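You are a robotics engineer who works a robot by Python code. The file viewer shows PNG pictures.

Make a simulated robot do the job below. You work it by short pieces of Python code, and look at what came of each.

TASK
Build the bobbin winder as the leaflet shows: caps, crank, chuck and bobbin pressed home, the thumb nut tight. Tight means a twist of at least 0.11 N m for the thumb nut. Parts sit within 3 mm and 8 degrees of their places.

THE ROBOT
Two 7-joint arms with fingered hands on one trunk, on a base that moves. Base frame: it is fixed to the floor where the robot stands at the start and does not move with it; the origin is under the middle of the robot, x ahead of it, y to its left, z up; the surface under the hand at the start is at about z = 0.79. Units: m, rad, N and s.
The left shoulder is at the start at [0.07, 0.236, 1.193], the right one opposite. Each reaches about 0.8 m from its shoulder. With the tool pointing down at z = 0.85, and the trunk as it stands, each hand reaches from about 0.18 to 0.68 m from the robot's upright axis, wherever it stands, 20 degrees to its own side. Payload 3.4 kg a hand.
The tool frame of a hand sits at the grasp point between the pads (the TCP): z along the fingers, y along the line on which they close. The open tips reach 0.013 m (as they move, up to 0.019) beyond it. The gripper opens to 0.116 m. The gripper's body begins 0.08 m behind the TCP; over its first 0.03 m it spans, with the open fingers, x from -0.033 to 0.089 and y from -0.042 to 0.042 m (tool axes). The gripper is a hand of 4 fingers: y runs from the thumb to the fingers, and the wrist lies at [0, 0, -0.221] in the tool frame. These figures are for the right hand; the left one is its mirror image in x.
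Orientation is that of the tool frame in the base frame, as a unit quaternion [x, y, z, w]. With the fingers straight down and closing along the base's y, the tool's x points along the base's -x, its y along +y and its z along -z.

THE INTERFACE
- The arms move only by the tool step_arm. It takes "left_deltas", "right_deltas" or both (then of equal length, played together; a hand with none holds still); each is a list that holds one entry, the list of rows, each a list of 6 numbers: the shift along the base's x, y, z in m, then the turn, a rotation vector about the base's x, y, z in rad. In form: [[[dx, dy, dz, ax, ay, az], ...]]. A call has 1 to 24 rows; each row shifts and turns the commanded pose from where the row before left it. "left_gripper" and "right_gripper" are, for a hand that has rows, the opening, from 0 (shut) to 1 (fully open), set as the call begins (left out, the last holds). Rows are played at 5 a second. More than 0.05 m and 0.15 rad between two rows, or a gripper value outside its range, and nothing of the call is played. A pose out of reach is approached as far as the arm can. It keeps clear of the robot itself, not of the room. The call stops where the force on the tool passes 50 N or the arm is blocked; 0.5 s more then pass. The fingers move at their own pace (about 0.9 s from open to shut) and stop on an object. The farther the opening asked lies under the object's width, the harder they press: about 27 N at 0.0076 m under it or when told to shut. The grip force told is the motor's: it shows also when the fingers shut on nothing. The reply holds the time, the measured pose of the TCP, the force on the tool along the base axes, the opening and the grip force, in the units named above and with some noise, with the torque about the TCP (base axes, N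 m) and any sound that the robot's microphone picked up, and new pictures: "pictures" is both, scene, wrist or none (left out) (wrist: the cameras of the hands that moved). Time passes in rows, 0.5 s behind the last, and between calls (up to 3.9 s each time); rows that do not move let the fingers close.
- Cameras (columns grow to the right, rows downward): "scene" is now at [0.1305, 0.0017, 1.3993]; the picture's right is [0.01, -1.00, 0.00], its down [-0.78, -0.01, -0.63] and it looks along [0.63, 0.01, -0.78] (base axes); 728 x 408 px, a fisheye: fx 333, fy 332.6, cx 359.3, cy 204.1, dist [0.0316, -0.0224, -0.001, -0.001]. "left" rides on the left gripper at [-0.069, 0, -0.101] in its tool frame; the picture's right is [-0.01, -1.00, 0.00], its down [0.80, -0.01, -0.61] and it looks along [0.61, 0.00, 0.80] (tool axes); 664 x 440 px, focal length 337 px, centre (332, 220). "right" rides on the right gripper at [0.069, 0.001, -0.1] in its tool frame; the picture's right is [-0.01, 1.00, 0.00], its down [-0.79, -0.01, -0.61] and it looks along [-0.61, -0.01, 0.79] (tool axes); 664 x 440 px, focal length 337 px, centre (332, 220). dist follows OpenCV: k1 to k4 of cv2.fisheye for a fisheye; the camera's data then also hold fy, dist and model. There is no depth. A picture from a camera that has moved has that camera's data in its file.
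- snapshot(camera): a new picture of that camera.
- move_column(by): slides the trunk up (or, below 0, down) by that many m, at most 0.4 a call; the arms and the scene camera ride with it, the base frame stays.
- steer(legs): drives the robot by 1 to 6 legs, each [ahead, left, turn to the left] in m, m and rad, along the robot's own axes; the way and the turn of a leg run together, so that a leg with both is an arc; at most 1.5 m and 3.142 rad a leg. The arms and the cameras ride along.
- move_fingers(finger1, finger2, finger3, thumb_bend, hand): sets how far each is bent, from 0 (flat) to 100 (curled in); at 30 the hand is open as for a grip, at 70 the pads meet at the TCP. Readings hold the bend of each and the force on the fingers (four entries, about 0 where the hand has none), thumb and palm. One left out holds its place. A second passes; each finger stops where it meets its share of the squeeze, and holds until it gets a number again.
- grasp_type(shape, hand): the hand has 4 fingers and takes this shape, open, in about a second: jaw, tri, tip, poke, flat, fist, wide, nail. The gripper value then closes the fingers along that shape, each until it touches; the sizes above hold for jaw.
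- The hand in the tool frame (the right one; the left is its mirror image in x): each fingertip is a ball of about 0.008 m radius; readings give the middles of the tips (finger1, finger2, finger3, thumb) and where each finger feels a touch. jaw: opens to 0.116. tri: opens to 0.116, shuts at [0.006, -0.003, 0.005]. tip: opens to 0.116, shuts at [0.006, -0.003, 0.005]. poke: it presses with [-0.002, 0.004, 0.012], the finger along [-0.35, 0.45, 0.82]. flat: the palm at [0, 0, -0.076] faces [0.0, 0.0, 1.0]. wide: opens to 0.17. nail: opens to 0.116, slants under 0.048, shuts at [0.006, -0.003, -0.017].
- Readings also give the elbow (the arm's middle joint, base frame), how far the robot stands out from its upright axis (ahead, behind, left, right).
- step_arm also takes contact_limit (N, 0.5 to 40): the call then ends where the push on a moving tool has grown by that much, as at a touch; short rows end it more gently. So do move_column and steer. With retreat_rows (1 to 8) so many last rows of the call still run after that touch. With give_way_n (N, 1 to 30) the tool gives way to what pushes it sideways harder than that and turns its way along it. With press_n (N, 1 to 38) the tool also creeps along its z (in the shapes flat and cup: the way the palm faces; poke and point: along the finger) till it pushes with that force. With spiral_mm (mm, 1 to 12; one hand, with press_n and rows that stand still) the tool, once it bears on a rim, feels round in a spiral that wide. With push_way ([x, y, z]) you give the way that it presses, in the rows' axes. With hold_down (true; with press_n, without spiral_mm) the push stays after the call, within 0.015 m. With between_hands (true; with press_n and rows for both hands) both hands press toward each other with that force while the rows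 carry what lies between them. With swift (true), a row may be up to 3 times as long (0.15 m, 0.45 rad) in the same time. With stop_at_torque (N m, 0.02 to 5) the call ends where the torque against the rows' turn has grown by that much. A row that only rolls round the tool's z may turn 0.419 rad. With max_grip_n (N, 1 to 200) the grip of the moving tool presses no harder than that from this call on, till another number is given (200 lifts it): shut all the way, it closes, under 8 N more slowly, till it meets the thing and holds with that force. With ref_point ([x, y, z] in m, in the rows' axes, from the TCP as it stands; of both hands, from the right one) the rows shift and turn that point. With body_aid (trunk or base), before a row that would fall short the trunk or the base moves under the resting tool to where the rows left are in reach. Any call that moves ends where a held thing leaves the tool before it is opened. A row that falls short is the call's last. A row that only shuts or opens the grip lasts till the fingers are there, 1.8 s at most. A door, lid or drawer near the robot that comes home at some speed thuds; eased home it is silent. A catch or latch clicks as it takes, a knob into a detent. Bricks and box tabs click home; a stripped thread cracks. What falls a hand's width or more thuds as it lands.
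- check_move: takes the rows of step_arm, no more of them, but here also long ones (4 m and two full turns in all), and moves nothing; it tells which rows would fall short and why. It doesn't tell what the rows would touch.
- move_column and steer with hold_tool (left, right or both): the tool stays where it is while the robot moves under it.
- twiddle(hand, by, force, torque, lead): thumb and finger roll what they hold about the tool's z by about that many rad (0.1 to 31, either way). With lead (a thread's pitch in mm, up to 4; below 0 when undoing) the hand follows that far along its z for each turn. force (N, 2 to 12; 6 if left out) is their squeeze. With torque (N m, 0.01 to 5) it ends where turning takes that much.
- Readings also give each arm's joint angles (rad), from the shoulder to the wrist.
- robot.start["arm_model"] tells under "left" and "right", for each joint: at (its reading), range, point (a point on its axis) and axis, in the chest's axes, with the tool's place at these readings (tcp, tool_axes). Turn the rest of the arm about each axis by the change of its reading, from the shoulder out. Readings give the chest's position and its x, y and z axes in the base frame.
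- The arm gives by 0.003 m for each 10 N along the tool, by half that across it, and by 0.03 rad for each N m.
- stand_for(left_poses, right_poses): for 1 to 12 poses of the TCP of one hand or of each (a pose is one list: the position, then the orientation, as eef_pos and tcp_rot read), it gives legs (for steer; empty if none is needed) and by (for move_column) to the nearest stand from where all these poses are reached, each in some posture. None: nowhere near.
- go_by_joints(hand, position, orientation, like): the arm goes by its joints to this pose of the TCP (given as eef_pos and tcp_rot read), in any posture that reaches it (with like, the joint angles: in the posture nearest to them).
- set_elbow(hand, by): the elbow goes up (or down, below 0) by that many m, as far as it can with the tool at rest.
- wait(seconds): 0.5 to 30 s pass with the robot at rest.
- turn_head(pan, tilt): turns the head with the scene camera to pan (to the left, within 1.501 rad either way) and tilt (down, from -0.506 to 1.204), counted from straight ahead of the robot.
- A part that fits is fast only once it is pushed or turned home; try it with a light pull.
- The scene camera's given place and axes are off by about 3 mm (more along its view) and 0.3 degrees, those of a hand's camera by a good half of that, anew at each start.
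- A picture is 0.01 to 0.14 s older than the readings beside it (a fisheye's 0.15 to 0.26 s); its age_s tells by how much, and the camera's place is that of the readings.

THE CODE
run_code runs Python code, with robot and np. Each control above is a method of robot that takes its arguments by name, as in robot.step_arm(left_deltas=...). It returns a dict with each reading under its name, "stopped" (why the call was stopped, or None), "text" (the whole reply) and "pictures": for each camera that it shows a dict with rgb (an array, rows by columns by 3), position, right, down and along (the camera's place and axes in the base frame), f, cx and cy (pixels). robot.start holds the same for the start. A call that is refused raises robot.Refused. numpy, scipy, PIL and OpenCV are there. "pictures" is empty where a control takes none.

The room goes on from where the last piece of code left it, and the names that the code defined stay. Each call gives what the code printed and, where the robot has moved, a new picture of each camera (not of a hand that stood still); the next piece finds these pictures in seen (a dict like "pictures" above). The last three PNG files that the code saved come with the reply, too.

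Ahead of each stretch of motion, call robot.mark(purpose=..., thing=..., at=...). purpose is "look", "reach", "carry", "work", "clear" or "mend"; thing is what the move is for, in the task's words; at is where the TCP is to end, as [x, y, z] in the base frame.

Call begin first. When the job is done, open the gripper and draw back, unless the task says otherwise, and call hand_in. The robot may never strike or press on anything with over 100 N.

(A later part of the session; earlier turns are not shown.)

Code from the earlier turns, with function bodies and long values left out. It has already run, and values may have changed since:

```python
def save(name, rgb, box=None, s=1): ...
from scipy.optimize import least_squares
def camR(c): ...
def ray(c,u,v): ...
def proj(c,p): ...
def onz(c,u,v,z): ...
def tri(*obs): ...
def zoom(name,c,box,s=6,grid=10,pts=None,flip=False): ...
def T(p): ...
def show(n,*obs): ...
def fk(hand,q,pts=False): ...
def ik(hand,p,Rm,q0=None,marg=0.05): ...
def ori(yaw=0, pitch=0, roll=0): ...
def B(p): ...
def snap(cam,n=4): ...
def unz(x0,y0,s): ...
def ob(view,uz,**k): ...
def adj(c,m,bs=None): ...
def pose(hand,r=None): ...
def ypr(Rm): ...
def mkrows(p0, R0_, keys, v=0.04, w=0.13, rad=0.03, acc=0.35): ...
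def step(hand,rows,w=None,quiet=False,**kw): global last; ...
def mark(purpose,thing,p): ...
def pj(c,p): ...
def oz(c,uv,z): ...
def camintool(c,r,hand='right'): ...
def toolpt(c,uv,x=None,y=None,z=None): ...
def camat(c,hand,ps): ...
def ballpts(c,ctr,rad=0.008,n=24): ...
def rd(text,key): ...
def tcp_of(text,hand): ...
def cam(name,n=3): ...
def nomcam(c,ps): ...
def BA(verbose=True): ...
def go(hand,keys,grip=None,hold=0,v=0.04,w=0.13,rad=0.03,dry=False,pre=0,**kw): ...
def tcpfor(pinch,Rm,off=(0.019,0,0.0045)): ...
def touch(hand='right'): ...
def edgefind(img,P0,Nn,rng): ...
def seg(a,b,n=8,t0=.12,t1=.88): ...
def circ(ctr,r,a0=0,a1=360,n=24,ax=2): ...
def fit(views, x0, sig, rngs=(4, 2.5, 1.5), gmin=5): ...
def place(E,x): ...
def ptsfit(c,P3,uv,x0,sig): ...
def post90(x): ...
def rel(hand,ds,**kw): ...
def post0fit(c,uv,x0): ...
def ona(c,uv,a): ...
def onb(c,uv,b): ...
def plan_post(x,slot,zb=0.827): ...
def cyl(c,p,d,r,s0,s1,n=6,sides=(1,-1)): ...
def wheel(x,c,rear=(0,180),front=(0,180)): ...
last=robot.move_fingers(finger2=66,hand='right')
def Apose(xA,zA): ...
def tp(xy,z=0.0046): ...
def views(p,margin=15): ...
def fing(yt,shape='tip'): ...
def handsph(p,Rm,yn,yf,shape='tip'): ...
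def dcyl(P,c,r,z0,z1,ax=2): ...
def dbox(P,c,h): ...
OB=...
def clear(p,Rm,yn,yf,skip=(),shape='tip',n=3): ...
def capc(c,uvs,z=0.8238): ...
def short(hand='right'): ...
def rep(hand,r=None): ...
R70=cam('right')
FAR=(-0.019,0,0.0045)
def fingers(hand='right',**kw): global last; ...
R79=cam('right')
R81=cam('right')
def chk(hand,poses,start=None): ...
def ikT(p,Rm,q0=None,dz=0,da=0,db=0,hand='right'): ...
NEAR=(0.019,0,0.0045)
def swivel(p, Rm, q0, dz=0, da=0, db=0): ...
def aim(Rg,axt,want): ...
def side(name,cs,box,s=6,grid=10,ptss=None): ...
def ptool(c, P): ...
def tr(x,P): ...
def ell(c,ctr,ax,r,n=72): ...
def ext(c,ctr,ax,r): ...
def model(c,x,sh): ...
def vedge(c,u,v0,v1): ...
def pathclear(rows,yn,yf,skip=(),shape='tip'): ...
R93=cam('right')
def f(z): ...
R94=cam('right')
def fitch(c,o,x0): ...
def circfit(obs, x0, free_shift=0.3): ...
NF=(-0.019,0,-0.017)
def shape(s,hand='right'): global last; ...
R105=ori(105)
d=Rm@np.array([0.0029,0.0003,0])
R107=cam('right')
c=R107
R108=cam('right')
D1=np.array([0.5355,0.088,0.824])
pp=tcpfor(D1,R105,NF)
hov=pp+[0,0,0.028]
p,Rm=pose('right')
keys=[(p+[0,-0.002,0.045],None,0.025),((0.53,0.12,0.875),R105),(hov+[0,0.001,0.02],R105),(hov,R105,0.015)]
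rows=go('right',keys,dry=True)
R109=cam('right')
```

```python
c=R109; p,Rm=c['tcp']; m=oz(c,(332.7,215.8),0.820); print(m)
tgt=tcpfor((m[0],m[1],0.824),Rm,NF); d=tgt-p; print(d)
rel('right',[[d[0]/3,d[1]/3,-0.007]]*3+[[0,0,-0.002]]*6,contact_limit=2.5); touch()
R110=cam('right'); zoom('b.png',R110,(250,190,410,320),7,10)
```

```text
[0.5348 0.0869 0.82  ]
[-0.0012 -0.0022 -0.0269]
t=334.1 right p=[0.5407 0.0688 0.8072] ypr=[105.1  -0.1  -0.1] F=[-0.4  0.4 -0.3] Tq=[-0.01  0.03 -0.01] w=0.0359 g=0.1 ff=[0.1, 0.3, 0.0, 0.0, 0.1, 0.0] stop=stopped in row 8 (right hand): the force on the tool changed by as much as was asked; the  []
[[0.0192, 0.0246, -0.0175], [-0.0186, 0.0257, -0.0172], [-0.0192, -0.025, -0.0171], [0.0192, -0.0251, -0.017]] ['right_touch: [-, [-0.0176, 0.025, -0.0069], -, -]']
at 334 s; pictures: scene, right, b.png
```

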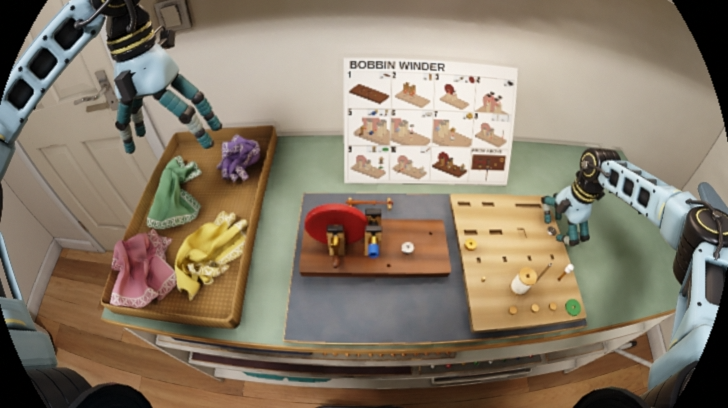

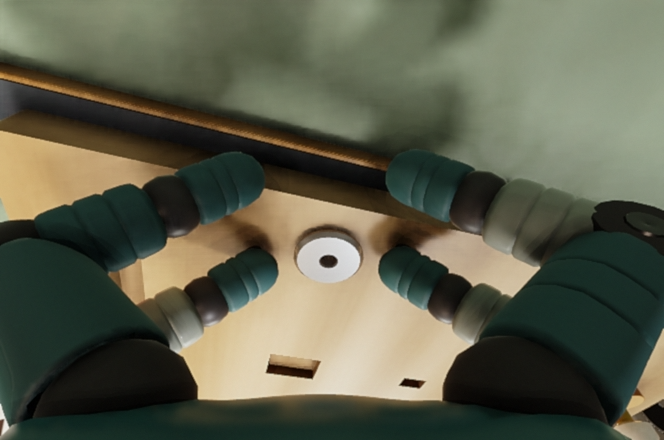

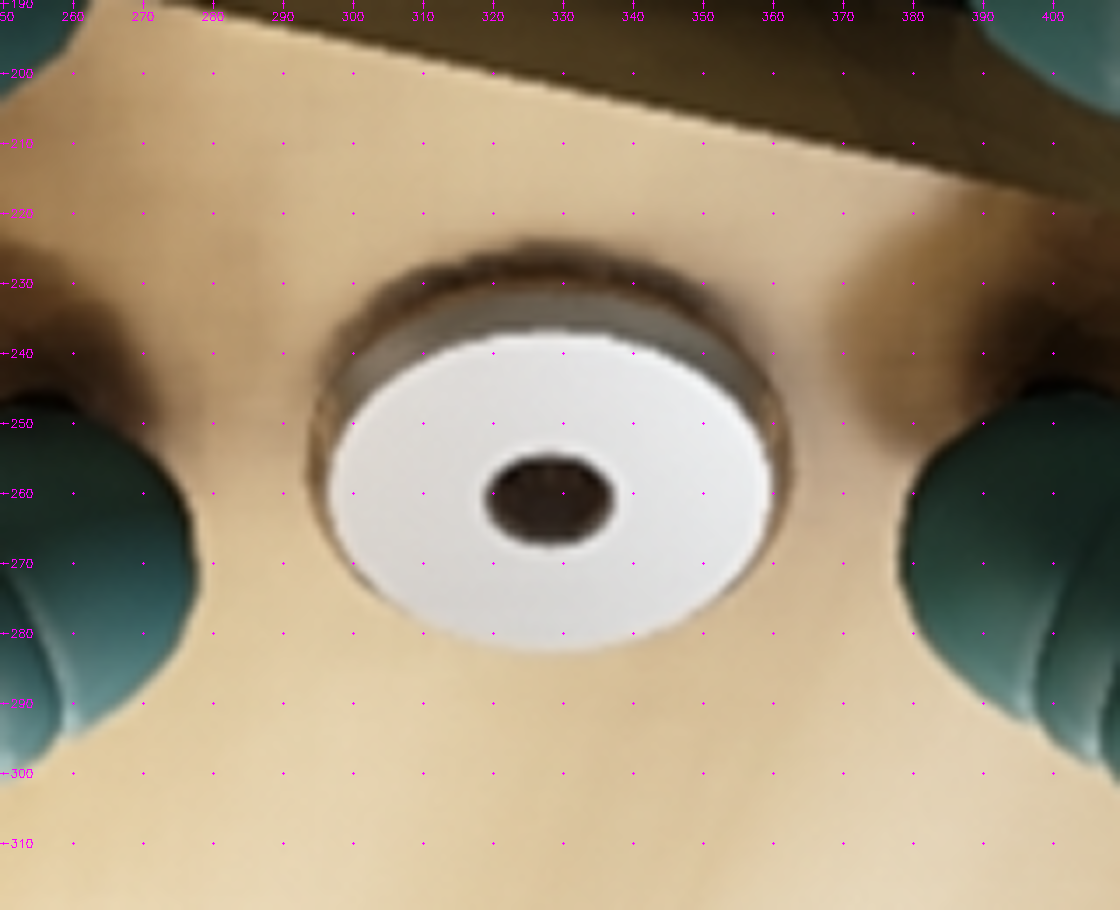

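```python
step('right',np.zeros((8,6)),0.0,max_grip_n=5,press_n=3); touch()
ff=last['right_finger forces']
if min(ff[1],ff[2])>3.5:
    mark('carry','disc',(0.495,0.4218,0.831))
    rel('right',[[0,0,0.002],[0,0,0.003],[0,0,0.005],[0,0,0.008]]); touch()
R111=cam('right'); zoom('b.png',R111,(250,190,410,320),7,10)
```

```text
t=337.2 right p=[0.5421 0.0701 0.8074] ypr=[105.1   0.1   0.1] F=[ 0.3 -0.4  2.1] Tq=[ 0.01  0.02 -0.01] w=0.0033 g=5.1 ff=[0.0, 6.3, 6.5, 0.0, 0.0, 0.0] stop= []
[[0.019, 0.0072, -0.0181], [-0.0189, 0.0138, -0.019], [-0.019, -0.0145, -0.0183], [0.0191, -0.0066, -0.0186]] ['right_touch: [-, [-0.0175, 0.0113, -0.011], [-0.0203, -0.0121, -0.0114], -]']
t=338.6 right p=[0.5412 0.0704 0.8248] ypr=[105.1  -0.   -0. ] F=[ 0.3  0.8 -0.6] Tq=[-0.    0.03  0.  ] w=0.0033 g=4.9 ff=[0.0, 5.9, 5.6, 0.1, 0.0, 0.0] stop= []
[[0.019, 0.0072, -0.0181], [-0.0189, 0.0138, -0.019], [-0.0191, -0.0145, -0.0169], [0.0191, -0.0066, -0.0186]] ['right_touch: [-, [-0.0171, 0.0109, -0.0102], [-0.0208, -0.0118, -0.0097], -]']
at 339 s; pictures: scene, right, b.png
```

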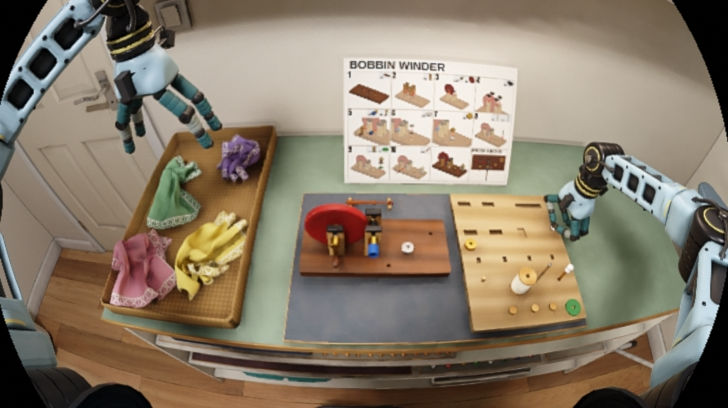

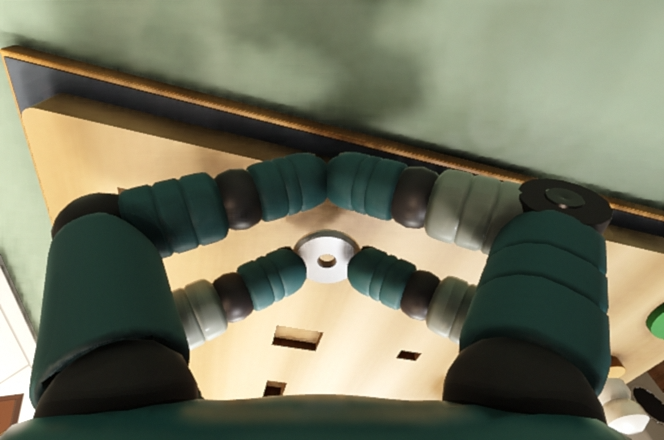

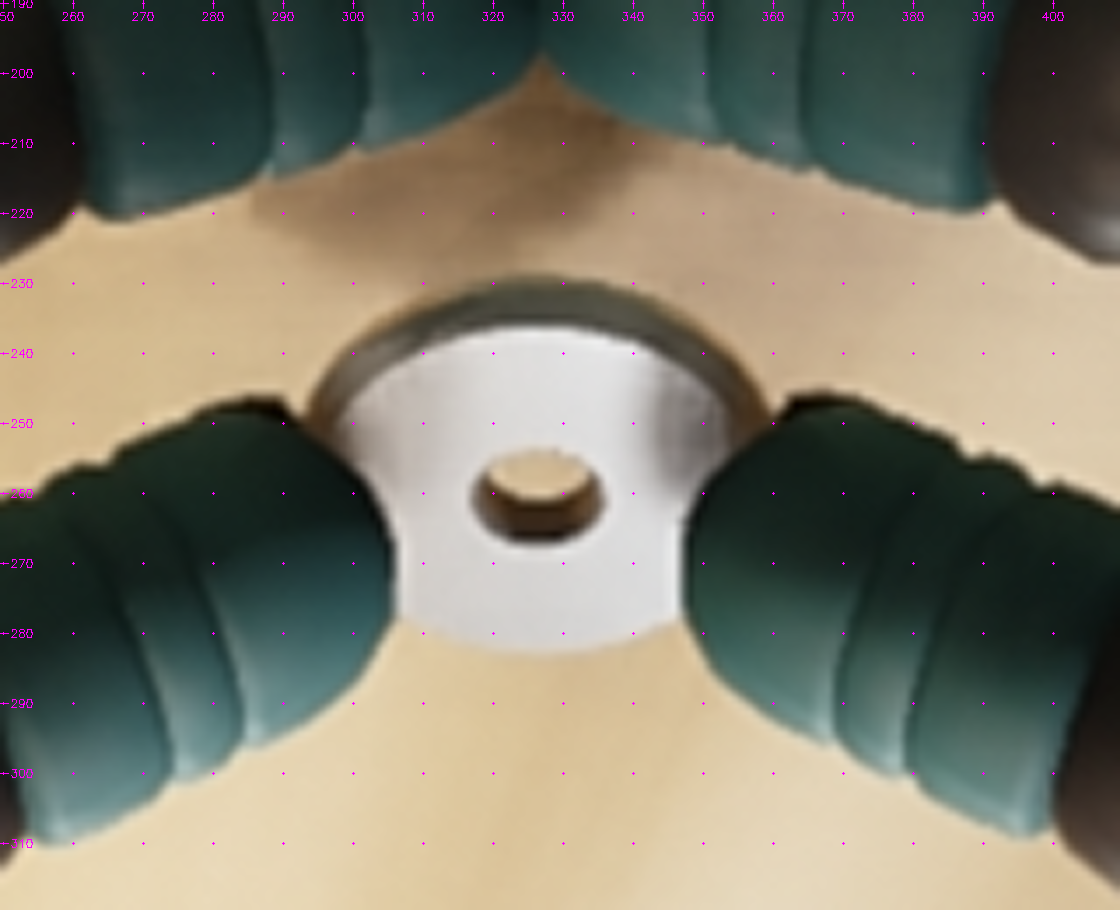

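```python
OB.pop('disc1')
hov=np.array([0.4945,0.4222,0.8455])
p,Rm=pose('right')
keys=[(p+[-0.002,0.02,0.04],R105,0.025),(hov+[0.002,-0.02,0.035],R105),(hov+[0,0,0.02],R105,0.025),(hov,R105,0.01)]
rows=go('right',keys,dry=True); pathclear(rows,0.005,0.015,shape='nail')
go('right',keys,hold=1); touch()
R112=cam('right'); zoom('b.png',R112,(270,180,390,300),9,10)
```

```text
14 every row is in reach
right fingertips at the last pose, as now bent (base frame): [[0.61, 0.177, 0.862], [0.608, 0.215, 0.862], [0.637, 0.211, 0.861], [0.622, 0.175, 0.862]]
[(10.5, 'stud', 'far-', 13), (46.9, 'pin', 'far+', 4), (50.9, 'spool', 'far+', 5), (54.7, 'peg2', 'near+', 6), (55.7, 'nut', 'far+', 7)]
t=342.7 right p=[0.4942 0.4198 0.844 ] ypr=[104.6   0.1   0.1] F=[ 0.3  0.  -0.3] Tq=[ 0.    0.   -0.01] w=0.0033 g=4.8 ff=[0.0, 5.1, 5.1, 0.0, 0.0, 0.1] stop= []
[[0.019, 0.0072, -0.0181], [-0.0189, 0.0138, -0.019], [-0.0191, -0.0145, -0.0169], [0.0191, -0.0066, -0.0186]] ['right_touch: [-, [-0.0165, 0.0115, -0.0096], [-0.0213, -0.0118, -0.01], -]']
at 343 s; pictures: scene, right, b.png
```

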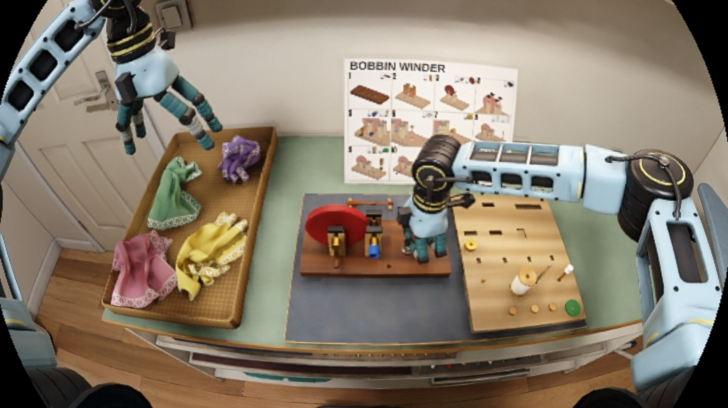

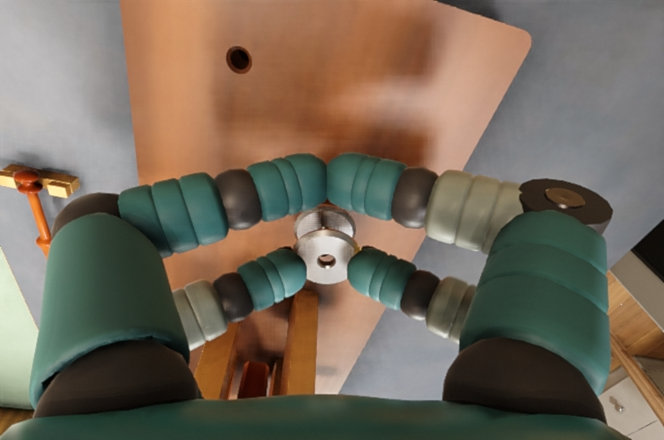

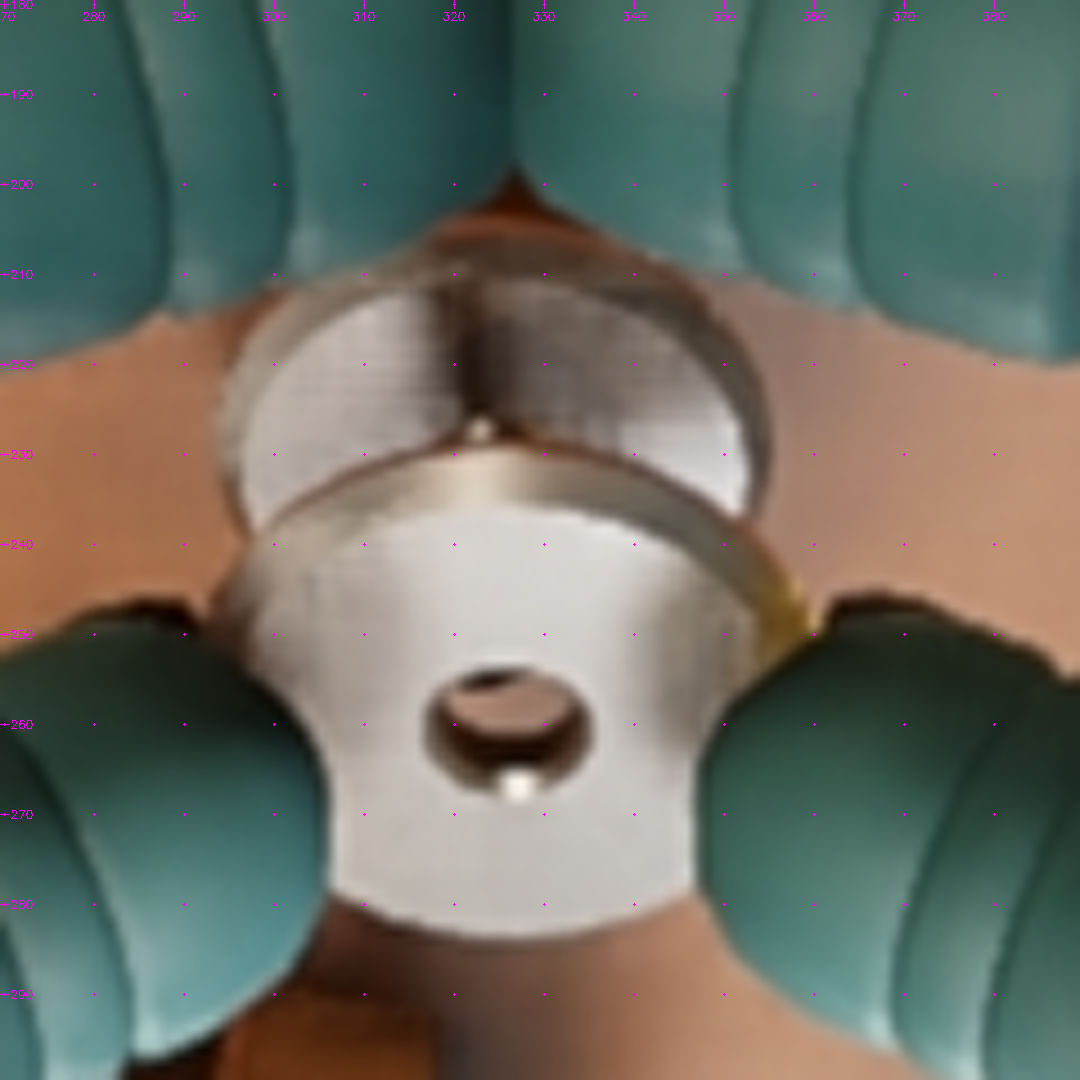

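```python
c=R112; p,Rm=c['tcp']
print('lower disc',Rm.T@(oz(c,(324.5,231.5),0.838)-p),'stud far edge',Rm.T@(oz(c,(323,255.7),0.8485)-p),'hole',toolpt(c,(326,260.7),z=-0.0114))
d=Rm@np.array([-0.0012,-0.0008,0])
rel('right',[[d[0],d[1],-0.001]]+[[0,0,-0.002]]*3+[[0,0,-0.003]]*4,contact_limit=2.2); touch()
R113=cam('right'); zoom('b.png',R113,(270,200,390,320),9,10)
```

```text
lower disc [-0.0193 -0.0016  0.006 ] stud far edge [-0.0227 -0.0021 -0.0045] hole [-0.0187 -0.0008 -0.0114]
t=344.9 right p=[0.4948 0.4216 0.8304] ypr=[104.6   0.1   0.1] F=[-0.1  0.4  0.4] Tq=[0.01 0.01 0.01] w=0.0031 g=4.8 ff=[0.0, 6.0, 6.7, 0.1, 0.0, 0.0] stop=stopped in row 8 (right hand): the force on the tool changed by as much as was asked; the  []
[[0.019, 0.0072, -0.0181], [-0.0189, 0.0138, -0.019], [-0.0179, -0.0149, -0.0177], [0.0191, -0.0066, -0.0186]] ['right_touch: [-, [-0.0168, 0.0113, -0.011], [-0.0212, -0.0122, -0.0097], -]']
at 345 s; pictures: scene, right, b.png
```

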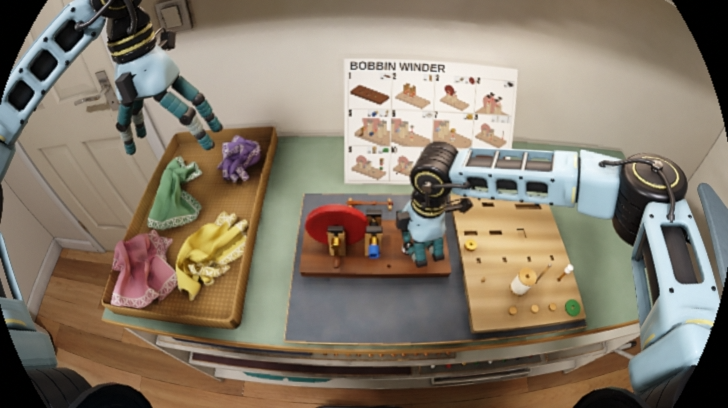

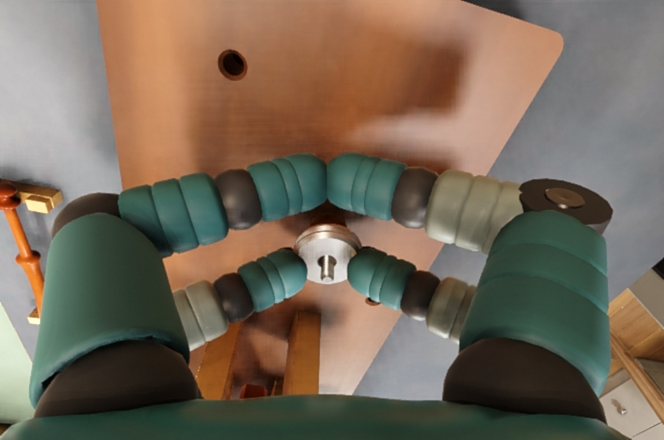

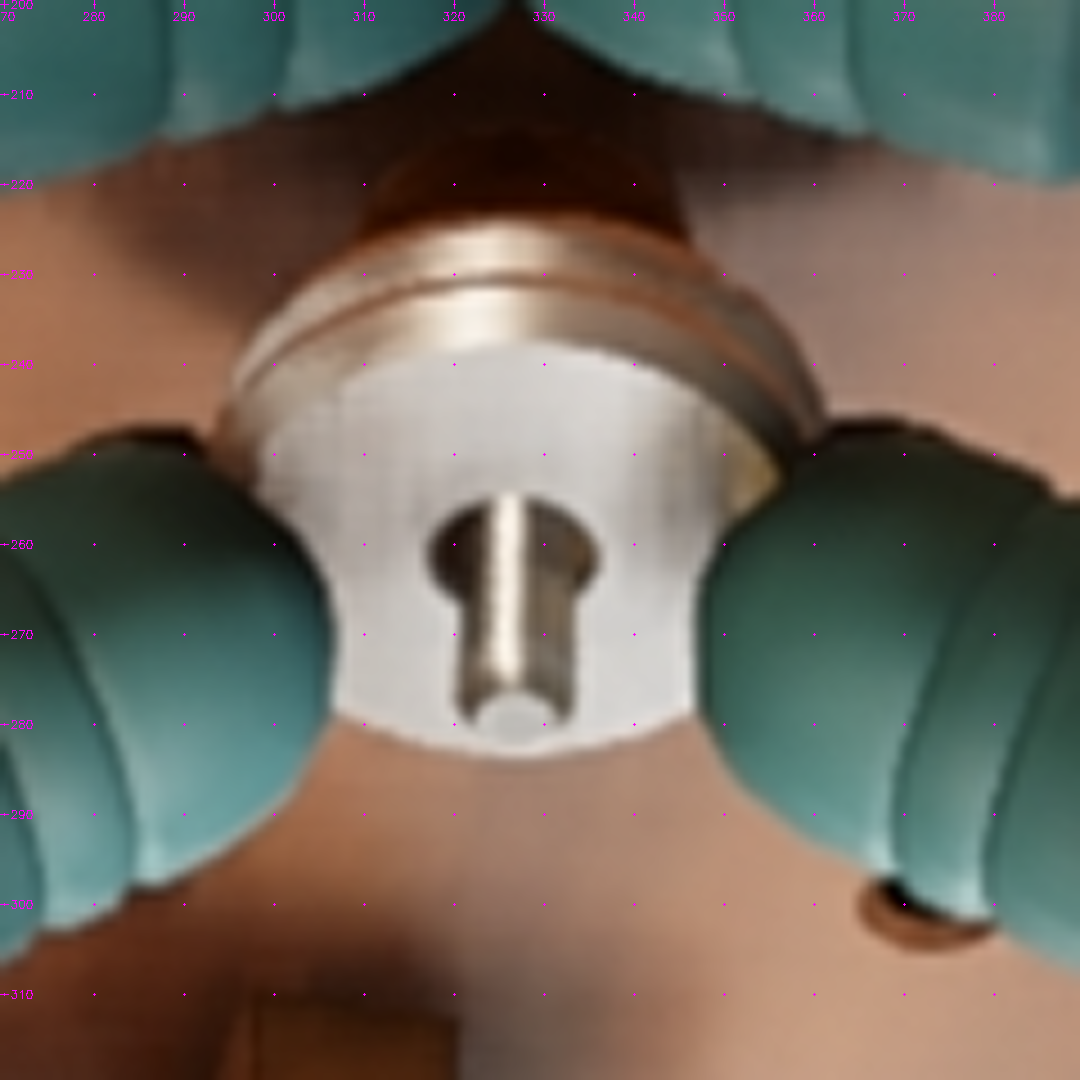

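```python
q,e=tri((R81,361.5,288.3),(R94,134,134.5),(R93,146,70),(R70,625.5,177),(R79,358.5,244)); NT=T(q); print(NT,e)
print([oz(R81,uv,NT[2]).round(4) for uv in [(335.5,287),(388,287),(361.5,269.5)]], oz(R81,(361.5,254),0.815))
OB['discs']=(dcyl,((0.4905,0.4418),0.013,0.833,0.8415))
for yaw in list(range(45,136,15))+list(range(210,331,15)):
    Rm=ori(yaw); pt=(0.4905,0.4418,0.850)
    print(yaw,'near',clear(tcpfor(pt,Rm,NEAR),Rm,0.024,0.024,['stud','collar','discs','board'],'tip',1),clear(tcpfor(pt,Rm,NEAR),Rm,0.018,0.005,['stud','collar','discs','board'],'tip',1),'far',clear(tcpfor(pt,Rm,FAR),Rm,0.024,0.024,['stud','collar','discs','board'],'tip',1))
print(ikT(tcpfor((0.4905,0.4418,0.85),ori(280),NEAR),ori(280),np.array(last['right_joint angles'])-[0,0,0,0,0,0,3.0]))
zoom('a.png',R94,(80,75,190,165),9,10)
s_=robot.snapshot(camera='right'); print(s_.keys())
```

```text
[0.5011 0.3046 0.8275] [[-1.0, 1.3], [-1.0, 0.7], [0.4, -2.3], [2.7, -0.1], [-0.6, -1.5]]
[array([0.499 , 0.2931, 0.8275]), array([0.4997, 0.3171, 0.8275]), array([0.488 , 0.3047, 0.8275])] [0.4906 0.3056 0.815 ]
45 near [(-15.9, 's4', 'far+')] [(-8.6, 's4', 'far+')] far [(13.0, 'chuck', 'far+')]
60 near [(-9.3, 'chuck', 'far+')] [(-7.1, 's4', 'far+')] far [(23.4, 'chuck', 'far+')]
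75 near [(-1.1, 'chuck', 'far+')] [(2.6, 's4', 'far+')] far [(35.5, 'chuck', 'far+')]
90 near [(4.0, 's3', 'far-')] [(4.0, 's3', 'far-')] far [(42.0, 's3', 'far-')]
105 near [(-7.2, 's3', 'far-')] [(-2.0, 's3', 'far-')] far [(30.2, 's3', 'far-')]
120 near [(-9.9, 'roller', 'far-')] [(-3.9, 's4', 'far-')] far [(17.6, 's3', 'far-')]
135 near [(-14.2, 'roller', 'far-')] [(-8.6, 's4', 'far-')] far [(7.1, 's3', 'far-')]
210 near [(5.1, 'chuck', 'near-')] [(8.6, 's4', 'near-')] far [(-14.2, 'roller', 'near-')]
225 near [(13.0, 'chuck', 'near-')] [(16.4, 'chuck', 'near-')] far [(-15.9, 's4', 'near-')]
240 near [(23.4, 'chuck', 'near-')] [(25.8, 'chuck', 'near-')] far [(-9.3, 'chuck', 'near-')]
255 near [(31.7, 'wheel', 'cam')] [(31.7, 'wheel', 'cam')] far [(-1.1, 'chuck', 'near-')]
270 near [(31.2, 'wheel', 'cam')] [(31.2, 'wheel', 'cam')] far [(4.0, 's3', 'near+')]
285 near [(30.2, 's3', 'near+')] [(30.9, 's3', 'near+')] far [(-7.2, 's3', 'near+')]
300 near [(17.6, 's3', 'near+')] [(19.8, 's3', 'near+')] far [(-9.9, 'roller', 'near+')]
315 near [(7.1, 's3', 'near+')] [(10.5, 's3', 'near+')] far [(-14.2, 'roller', 'near+')]
330 near [(-0.3, 's3', 'near+')] [(4.4, 's3', 'near+')] far [(-13.2, 's4', 'near+')]
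(array([ 1.5459,  0.5248, -1.9054,  1.6122, -1.6086,  1.2249, -2.2286]), np.float64(0.0), np.float64(0.0), array([0.336, 0.184, 1.18 ]))
dict_keys(['stopped', 'text', 'taken', 'pictures'])
at 345 s; pictures: a.png
```

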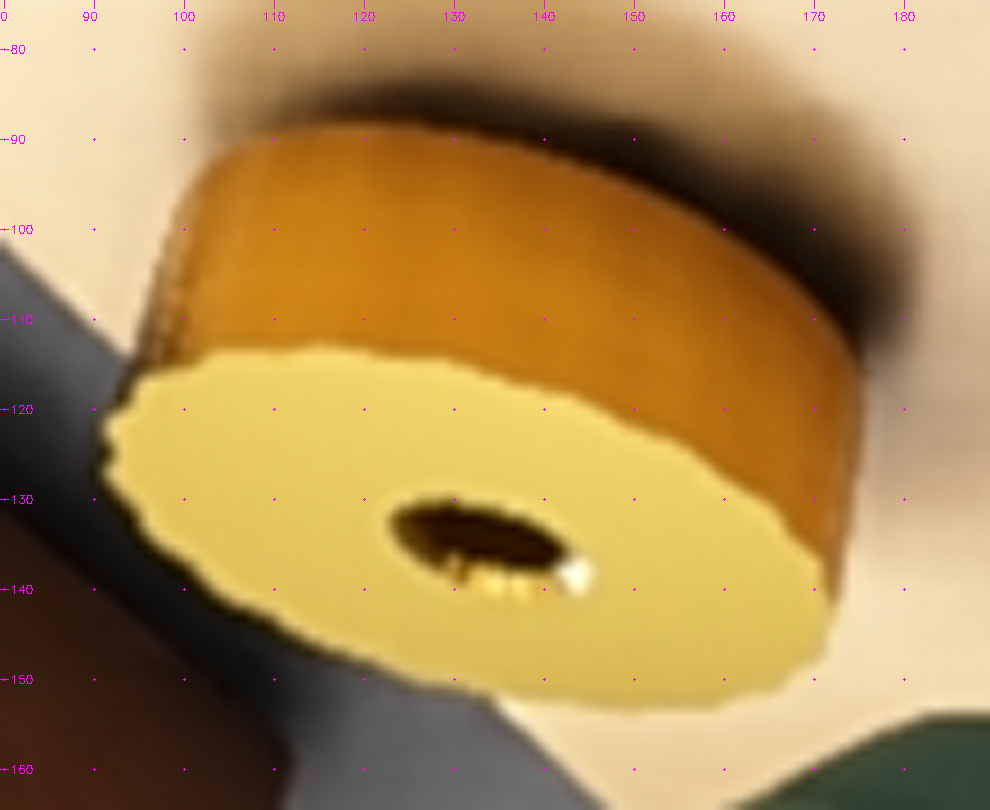

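```python
p,Rm=pose('right')
mark('clear','disc',p+[0,-0.03,0.06])
step('right',np.zeros((2,6)),0.037)
p,Rm=pose('right')
go('right',[(p+[0,-0.001,0.035],None,0.025),(p+[0,-0.035,0.065],ori(120))])
shape('tip')
R195=ori(195); NUT=np.array([0.501,0.3046,0.8243]); pp=tcpfor(NUT,R195,NEAR); hov=pp+[0,0,0.028]
keys=[(hov+[0,0.005,0.025],ori(187)),(hov,R195,0.015)]
rows=go('right',keys,dry=True); pathclear(rows,0.04,0.04)
mark('reach','thumb nut',pp)
go('right',keys,grip=0.035,hold=1,w=0.145)
R114=cam('right'); zoom('b.png',R114,(270,50,390,170),8,10)
```

```text
t=346.1 right p=[0.4946 0.4215 0.8303] ypr=[104.6   0.1   0.1] F=[ 0.5  0.5 -0.3] Tq=[-0.01 -0.01  0.01] w=0.0365 g=0.0 ff=[0.1, 0.0, 0.0, 0.0, 0.0, 0.1] stop= []
t=347.8 right p=[0.4944 0.3866 0.8944] ypr=[120.    0.   -0.3] F=[ 0.2 -0.3  0. ] Tq=[0.01 0.03 0.  ] w=0.0365 g=0.1 ff=[0.0, 0.0, 0.1, 0.1, 0.0, 0.1] stop= []
t=348.7 right p=[0.4945 0.3867 0.8944] ypr=[120.    0.   -0.3] F=[-0.3  0.2  0. ] Tq=[-0.01  0.02 -0.02] w=0.1121 g=0.0 ff=[0.0, 0.1, 0.0, 0.0, 0.1, 0.0] stop= []
13 every row is in reach
right fingertips at the last pose, as now bent (base frame): [[0.571, 0.021, 0.853], [0.534, 0.026, 0.853], [0.552, 0.155, 0.854], [0.589, 0.148, 0.853]]
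[(26.5, 'board', 'near-', 12), (35.0, 'nut', 'near+', 11), (43.0, 'stud', 'far-', 2), (43.1, 'discs', 'far-', 2)]
t=351.8 right p=[0.4812 0.3009 0.8563] ypr=[-164.9   -0.3    0.3] F=[0.8 0.1 0. ] Tq=[0.01 0.03 0.  ] w=0.0345 g=0.1 ff=[0.0, 0.0, 0.0, 0.1, 0.0, 0.0] stop= []
at 352 s; pictures: scene, right, b.png
```

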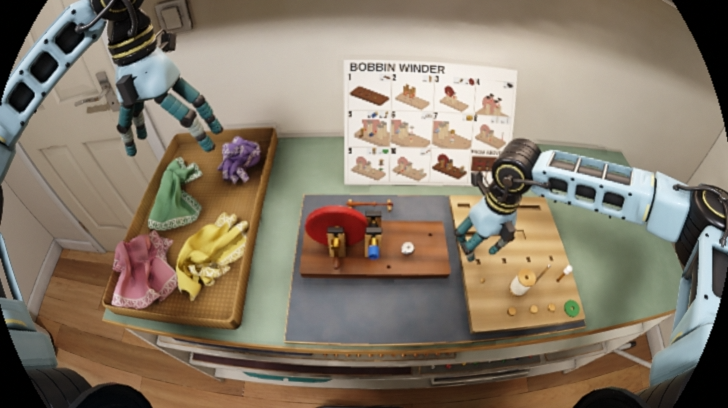

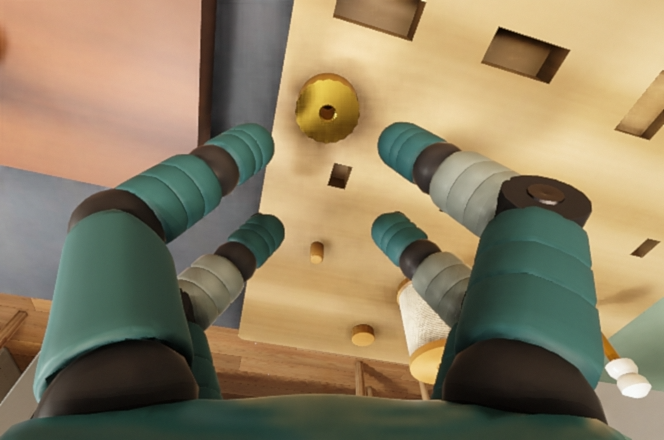

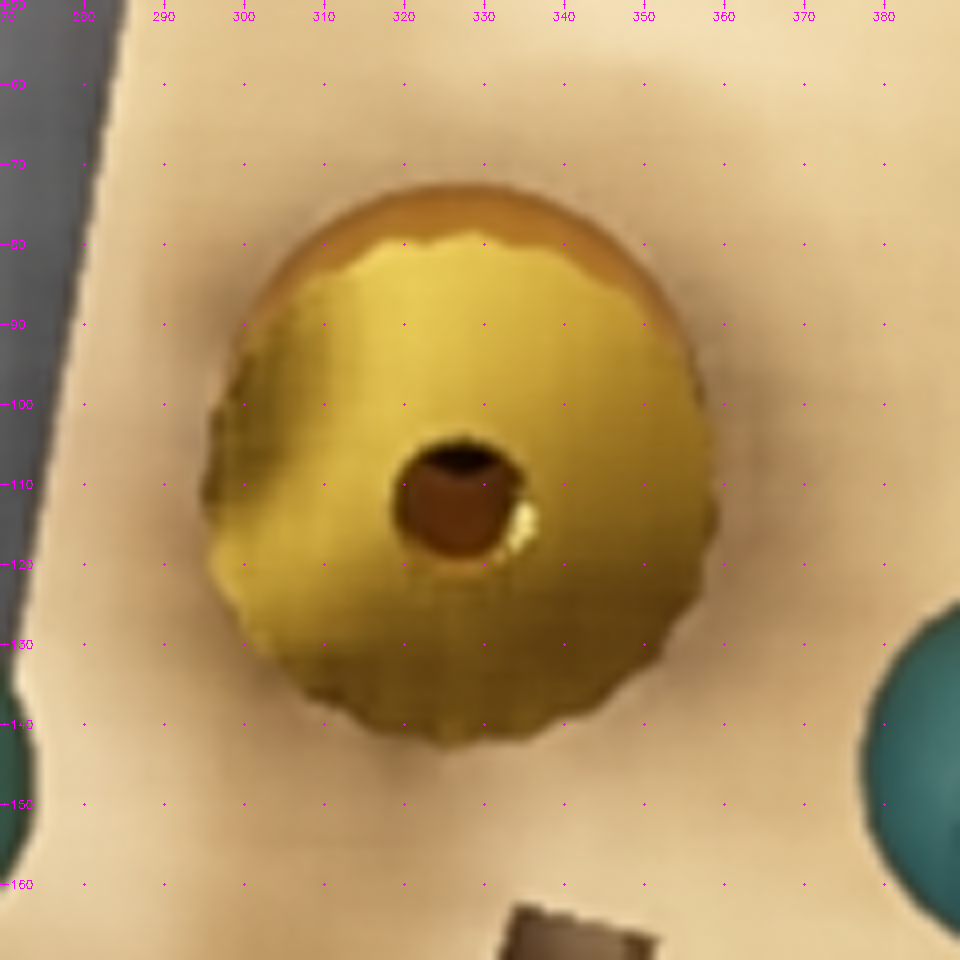

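```python
c=R114; p,Rm=c['tcp']; m=oz(c,(327,112.8),0.8275); print(m,np.linalg.norm(oz(c,(294.7,112),0.8275)-oz(c,(359.2,112),0.8275)))
tgt=tcpfor((m[0],m[1],0.8243),Rm,NEAR); d=tgt-p; print(d)
rel('right',[[d[0]/3,d[1]/3,-0.007]]*3+[[0,0,-0.002]]*4+[[0,0,-0.001]],contact_limit=2.5)
R115=cam('right'); zoom('b.png',R115,(260,95,400,205),7,10)
```

```text
[0.5014 0.3065 0.8275] 0.024779333716437868
[ 0.0019  0.0006 -0.0274]
t=353.9 right p=[0.4842 0.3002 0.8292] ypr=[-165.    -0.3    0.3] F=[-0.4 -0.2  0.8] Tq=[-0.02 -0.05  0.06] w=0.0345 g=0.0 ff=[1.1, 0.0, 0.0, 0.0, 0.1, 0.1] stop= []
at 354 s; pictures: scene, right, b.png
```

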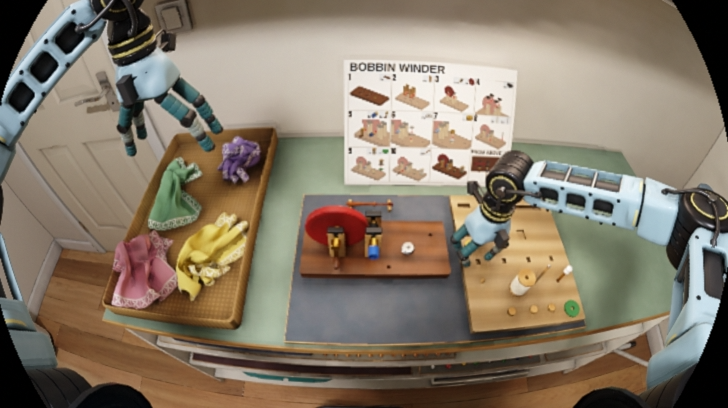

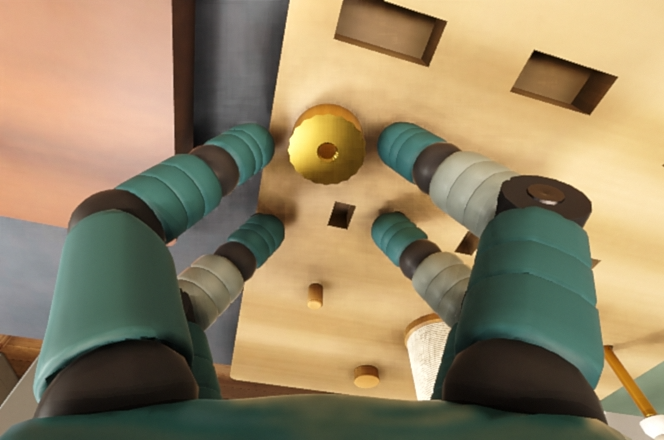

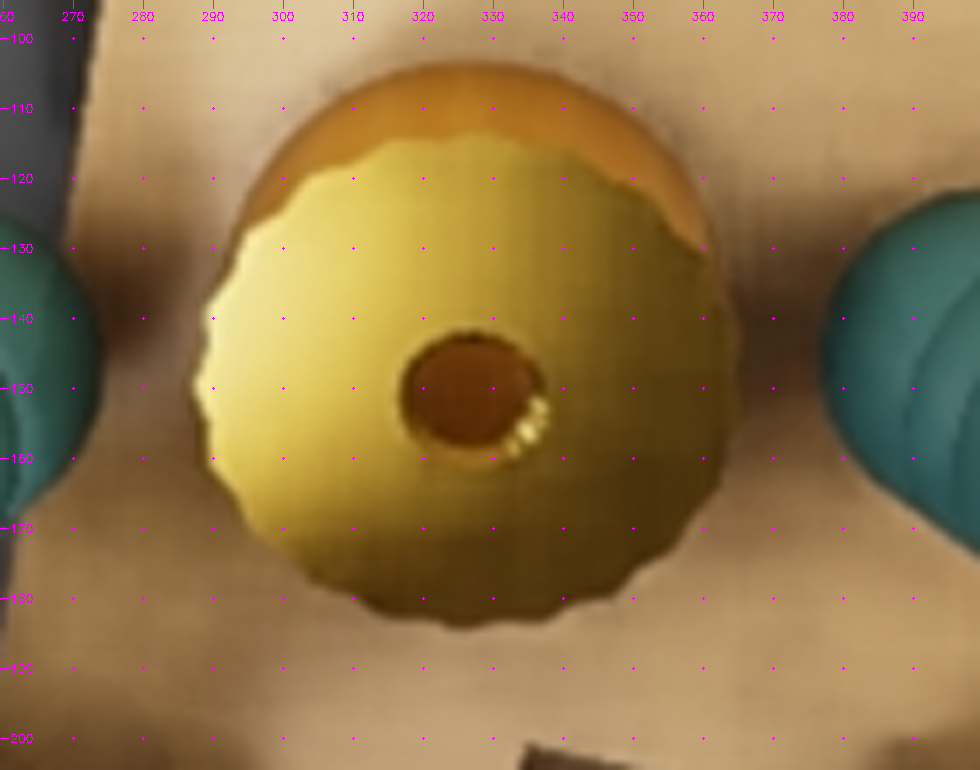

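```python
print(toolpt(R115,(326.8,151.5),z=0.8292-0.8275))
rel('right',[[0,0,0.0007]]+[[0,0,0]]*7,w=0.0,max_grip_n=10); touch()
R116=cam('right'); zoom('b.png',R116,(260,95,400,205),7,10)
```

```text
[0.018  0.0002 0.0017]
t=356.2 right p=[0.4842 0.3002 0.8295] ypr=[-165.    -0.3    0.3] F=[0.3 0.5 1. ] Tq=[-0.    0.01 -0.03] w=0.0158 g=9.6 ff=[9.2, 0.0, 0.0, 0.1, 9.1, 0.0] stop= []
[[0.0185, 0.0175, 0.004], [-0.0197, 0.0066, 0.0027], [-0.0198, -0.0054, 0.0029], [0.019, -0.0178, 0.0041]] ['right_touch: [[0.0185, 0.011, 0.0033], -, -, [0.018, -0.0121, 0.0045]]']
at 356 s; pictures: scene, right, b.png
```

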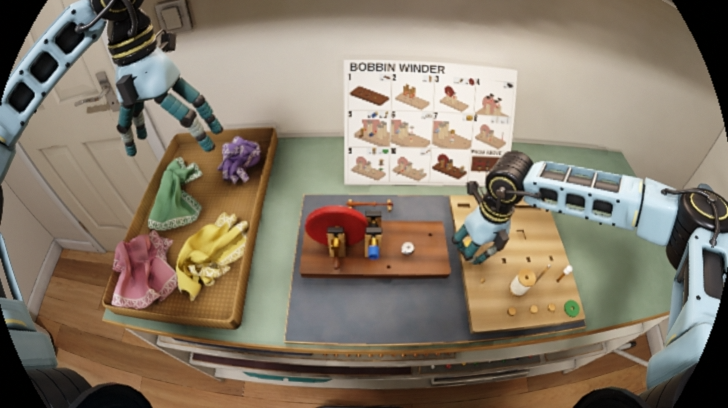

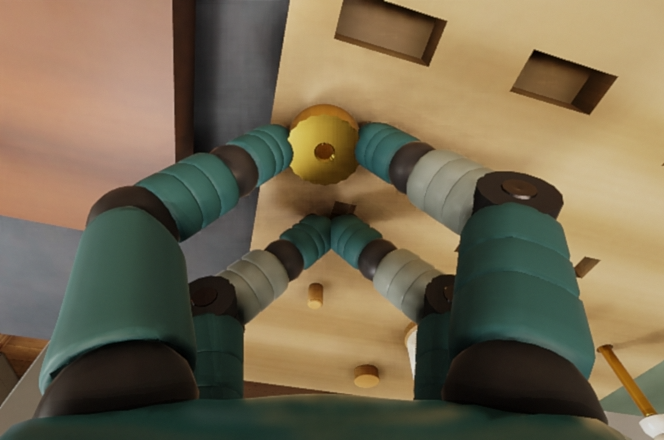

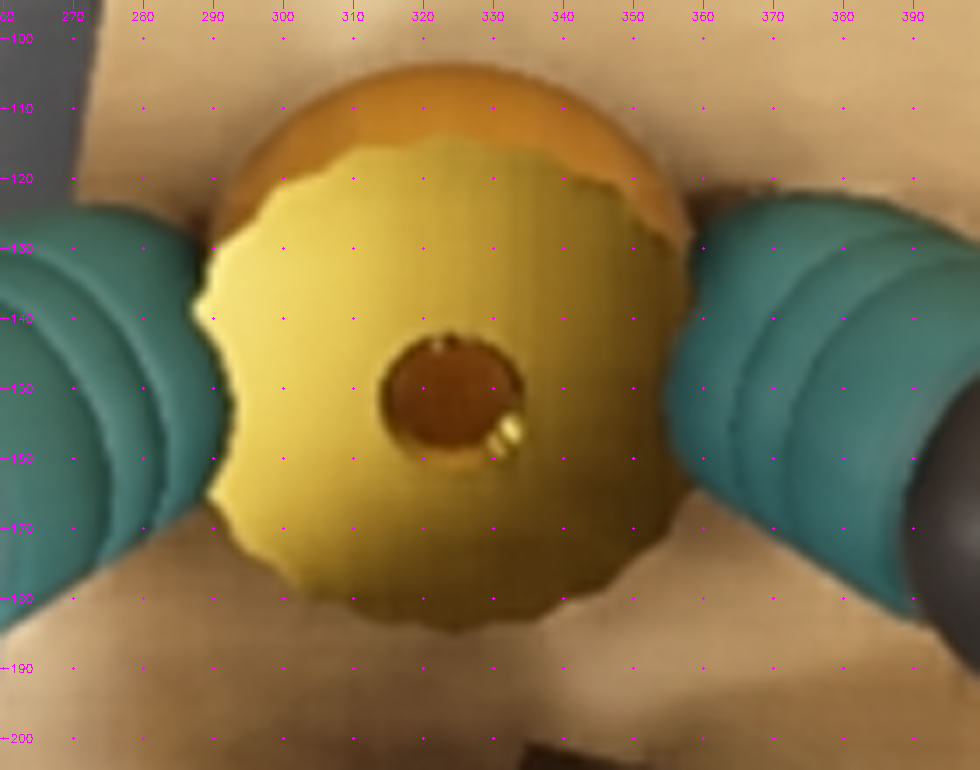

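```python
OB.pop('nut')
R280=ori(280); STUD=np.array([0.4905,0.4418,0.8487]); NB=np.array([0.018,-0.0007,0.0145])
hov=STUD+[0,0,0.005]-R280@NB; print(hov)
p,Rm=pose('right')
mark('carry','thumb nut',hov-[0,0,0.006])
keys=[(p+[0,0,0.02],None,0.012),((0.488,0.35,0.895),ori(228)),(hov+[0,-0.003,0.025],ori(278)),(hov,R280,0.01)]
rows=go('right',keys,dry=True,w=0.14); pathclear(rows,0.018,0.005)
go('right',keys,hold=1,w=0.14); touch()
R117=cam('right'); zoom('b.png',R117,(260,60,400,200),7,10)
```

```text
[0.4943 0.4242 0.8682]
17 every row is in reach
right fingertips at the last pose, as now bent (base frame): [[0.642, 0.213, 0.863], [0.624, 0.178, 0.864], [0.612, 0.181, 0.864], [0.608, 0.221, 0.863]]
[(13.4, 'stud', 'near-', 16), (26.2, 'board', 'near-', 0), (45.9, 'discs', 'near-', 9)]
t=360.0 right p=[0.4957 0.4255 0.8673] ypr=[-80.1   0.3  -0. ] F=[-0.2 -0.3 -1. ] Tq=[-0.01 -0.03 -0.01] w=0.0146 g=10.1 ff=[8.7, 0.1, 0.0, 0.0, 8.7, 0.0] stop= []
[[0.0187, 0.0152, 0.0041], [-0.0197, 0.0066, 0.0027], [-0.0198, -0.0054, 0.0029], [0.019, -0.0178, 0.0041]] ['right_touch: [[0.0191, 0.0107, 0.004], -, -, [0.0184, -0.0127, 0.0046]]']
at 360 s; pictures: scene, right, b.png
```

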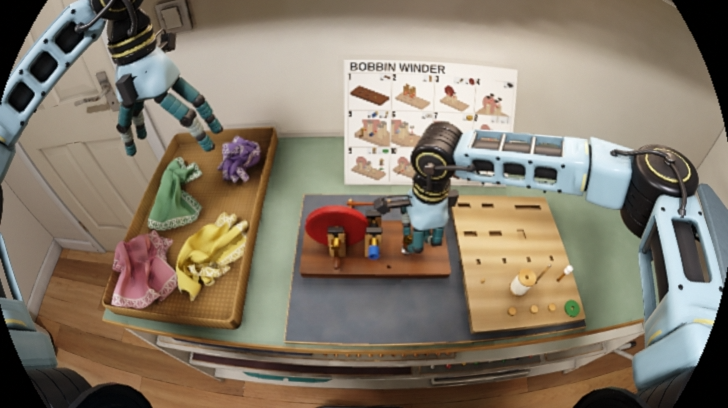

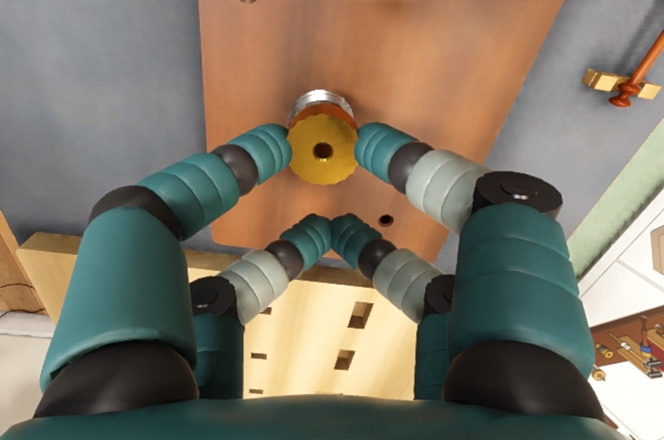

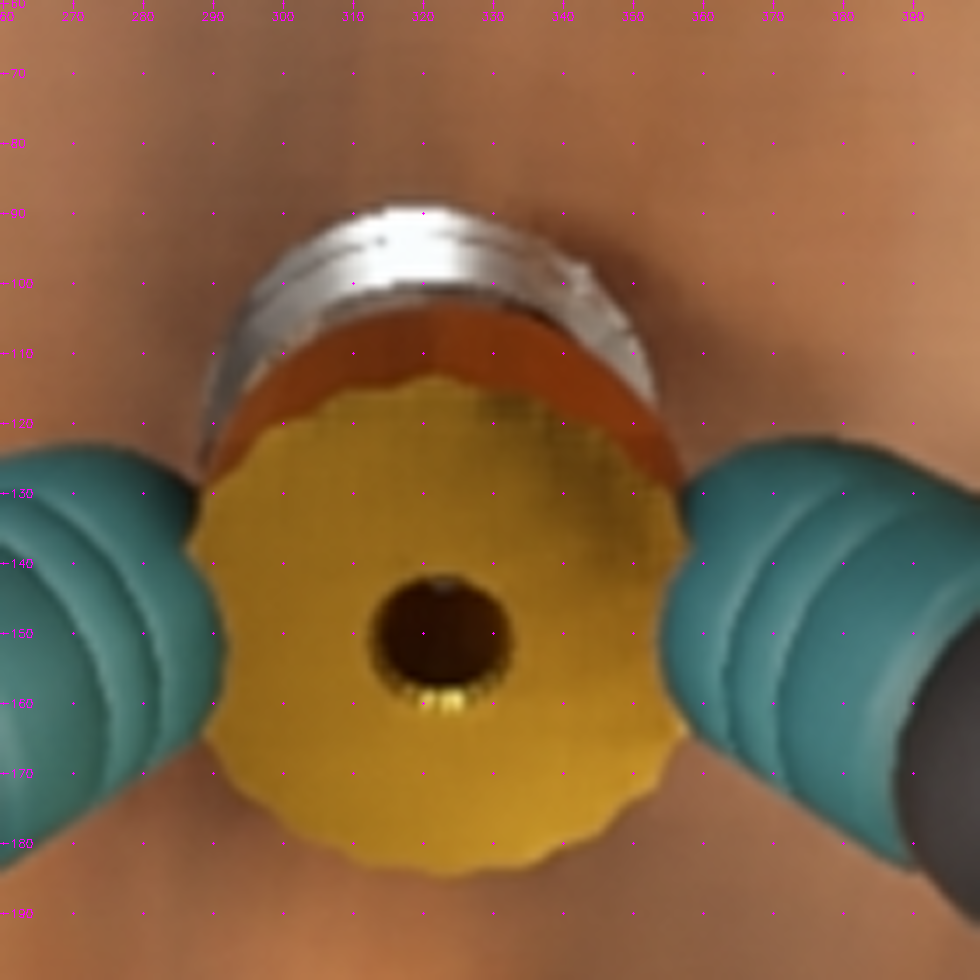

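```python
c=R117; p,Rm=c['tcp']; U=unz(260,60,7)
def circz(c,uvs,z,r,x0):
    P=np.array([oz(c,uv,z)[:2] for uv in uvs]); s=least_squares(lambda x:(np.linalg.norm(P-x,axis=1)-r)*1000,x0,x_scale=0.001); return np.r_[s.x,z],s.fun.round(2)
for nm,pts,z,r in (('lower rim',[(203,420),(245,305),(320,232),(410,203),(520,228),(590,275),(650,380)],0.8352,0.013),('upper rim',[(250,325),(320,262),(420,232),(520,255),(600,320)],0.8394,0.013),('upper top',[(245,390),(320,312),(420,283),(520,300),(570,335)],0.8415,0.0113)):
    q,e=circz(c,[U(*k) for k in pts],z,r,STUD[:2]); print(nm,q,Rm.T@(q-p),e)
print('nut',toolpt(c,(322.6,151.2),z=0.002))
print('bh',oz(c,(385.7,220),0.821))
```

```text
lower rim [0.4907 0.4409 0.8352] [ 0.016  -0.0025  0.0321] [ 0.03 -0.24  0.04  0.24 -0.08 -0.06 -0.06]
upper rim [0.4908 0.4405 0.8394] [ 0.0157 -0.0024  0.0279] [-0.27  0.02  0.29  0.08 -0.3 ]
upper top [0.4909 0.4407 0.8415] [ 0.0158 -0.0023  0.0258] [ 0.08 -0.05 -0.09  0.09  0.01]
nut [ 0.018  -0.0012  0.002 ]
bh [0.5336 0.3867 0.821 ]
at 360 s; pictures: none, as the robot has not moved
```

```python
d=Rm@np.array([-0.0019,-0.0009,0])
rel('right',[[d[0],d[1],-0.001],[0,0,-0.001]]+[[0,0,-0.002]]*6,contact_limit=2.2); touch()
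R118=cam('right'); zoom('b.png',R118,(260,60,400,200),7,10)
```

```text
t=362.0 right p=[0.4949 0.4228 0.8586] ypr=[-80.1   0.4   0. ] F=[-0.   1.4  0.8] Tq=[0.03 0.01 0.02] w=0.0145 g=9.8 ff=[9.0, 0.1, 0.0, 0.0, 9.0, 0.0] stop=stopped in row 7 (right hand): the force on the tool changed by as much as was asked; the  []
[[0.0187, 0.0152, 0.0041], [-0.0197, 0.0066, 0.0027], [-0.0198, -0.0054, 0.0029], [0.0197, -0.0177, 0.0043]] ['right_touch: [[0.0189, 0.0105, 0.004], -, -, [0.0176, -0.0125, 0.0054]]']
at 362 s; pictures: scene, right, b.png
```

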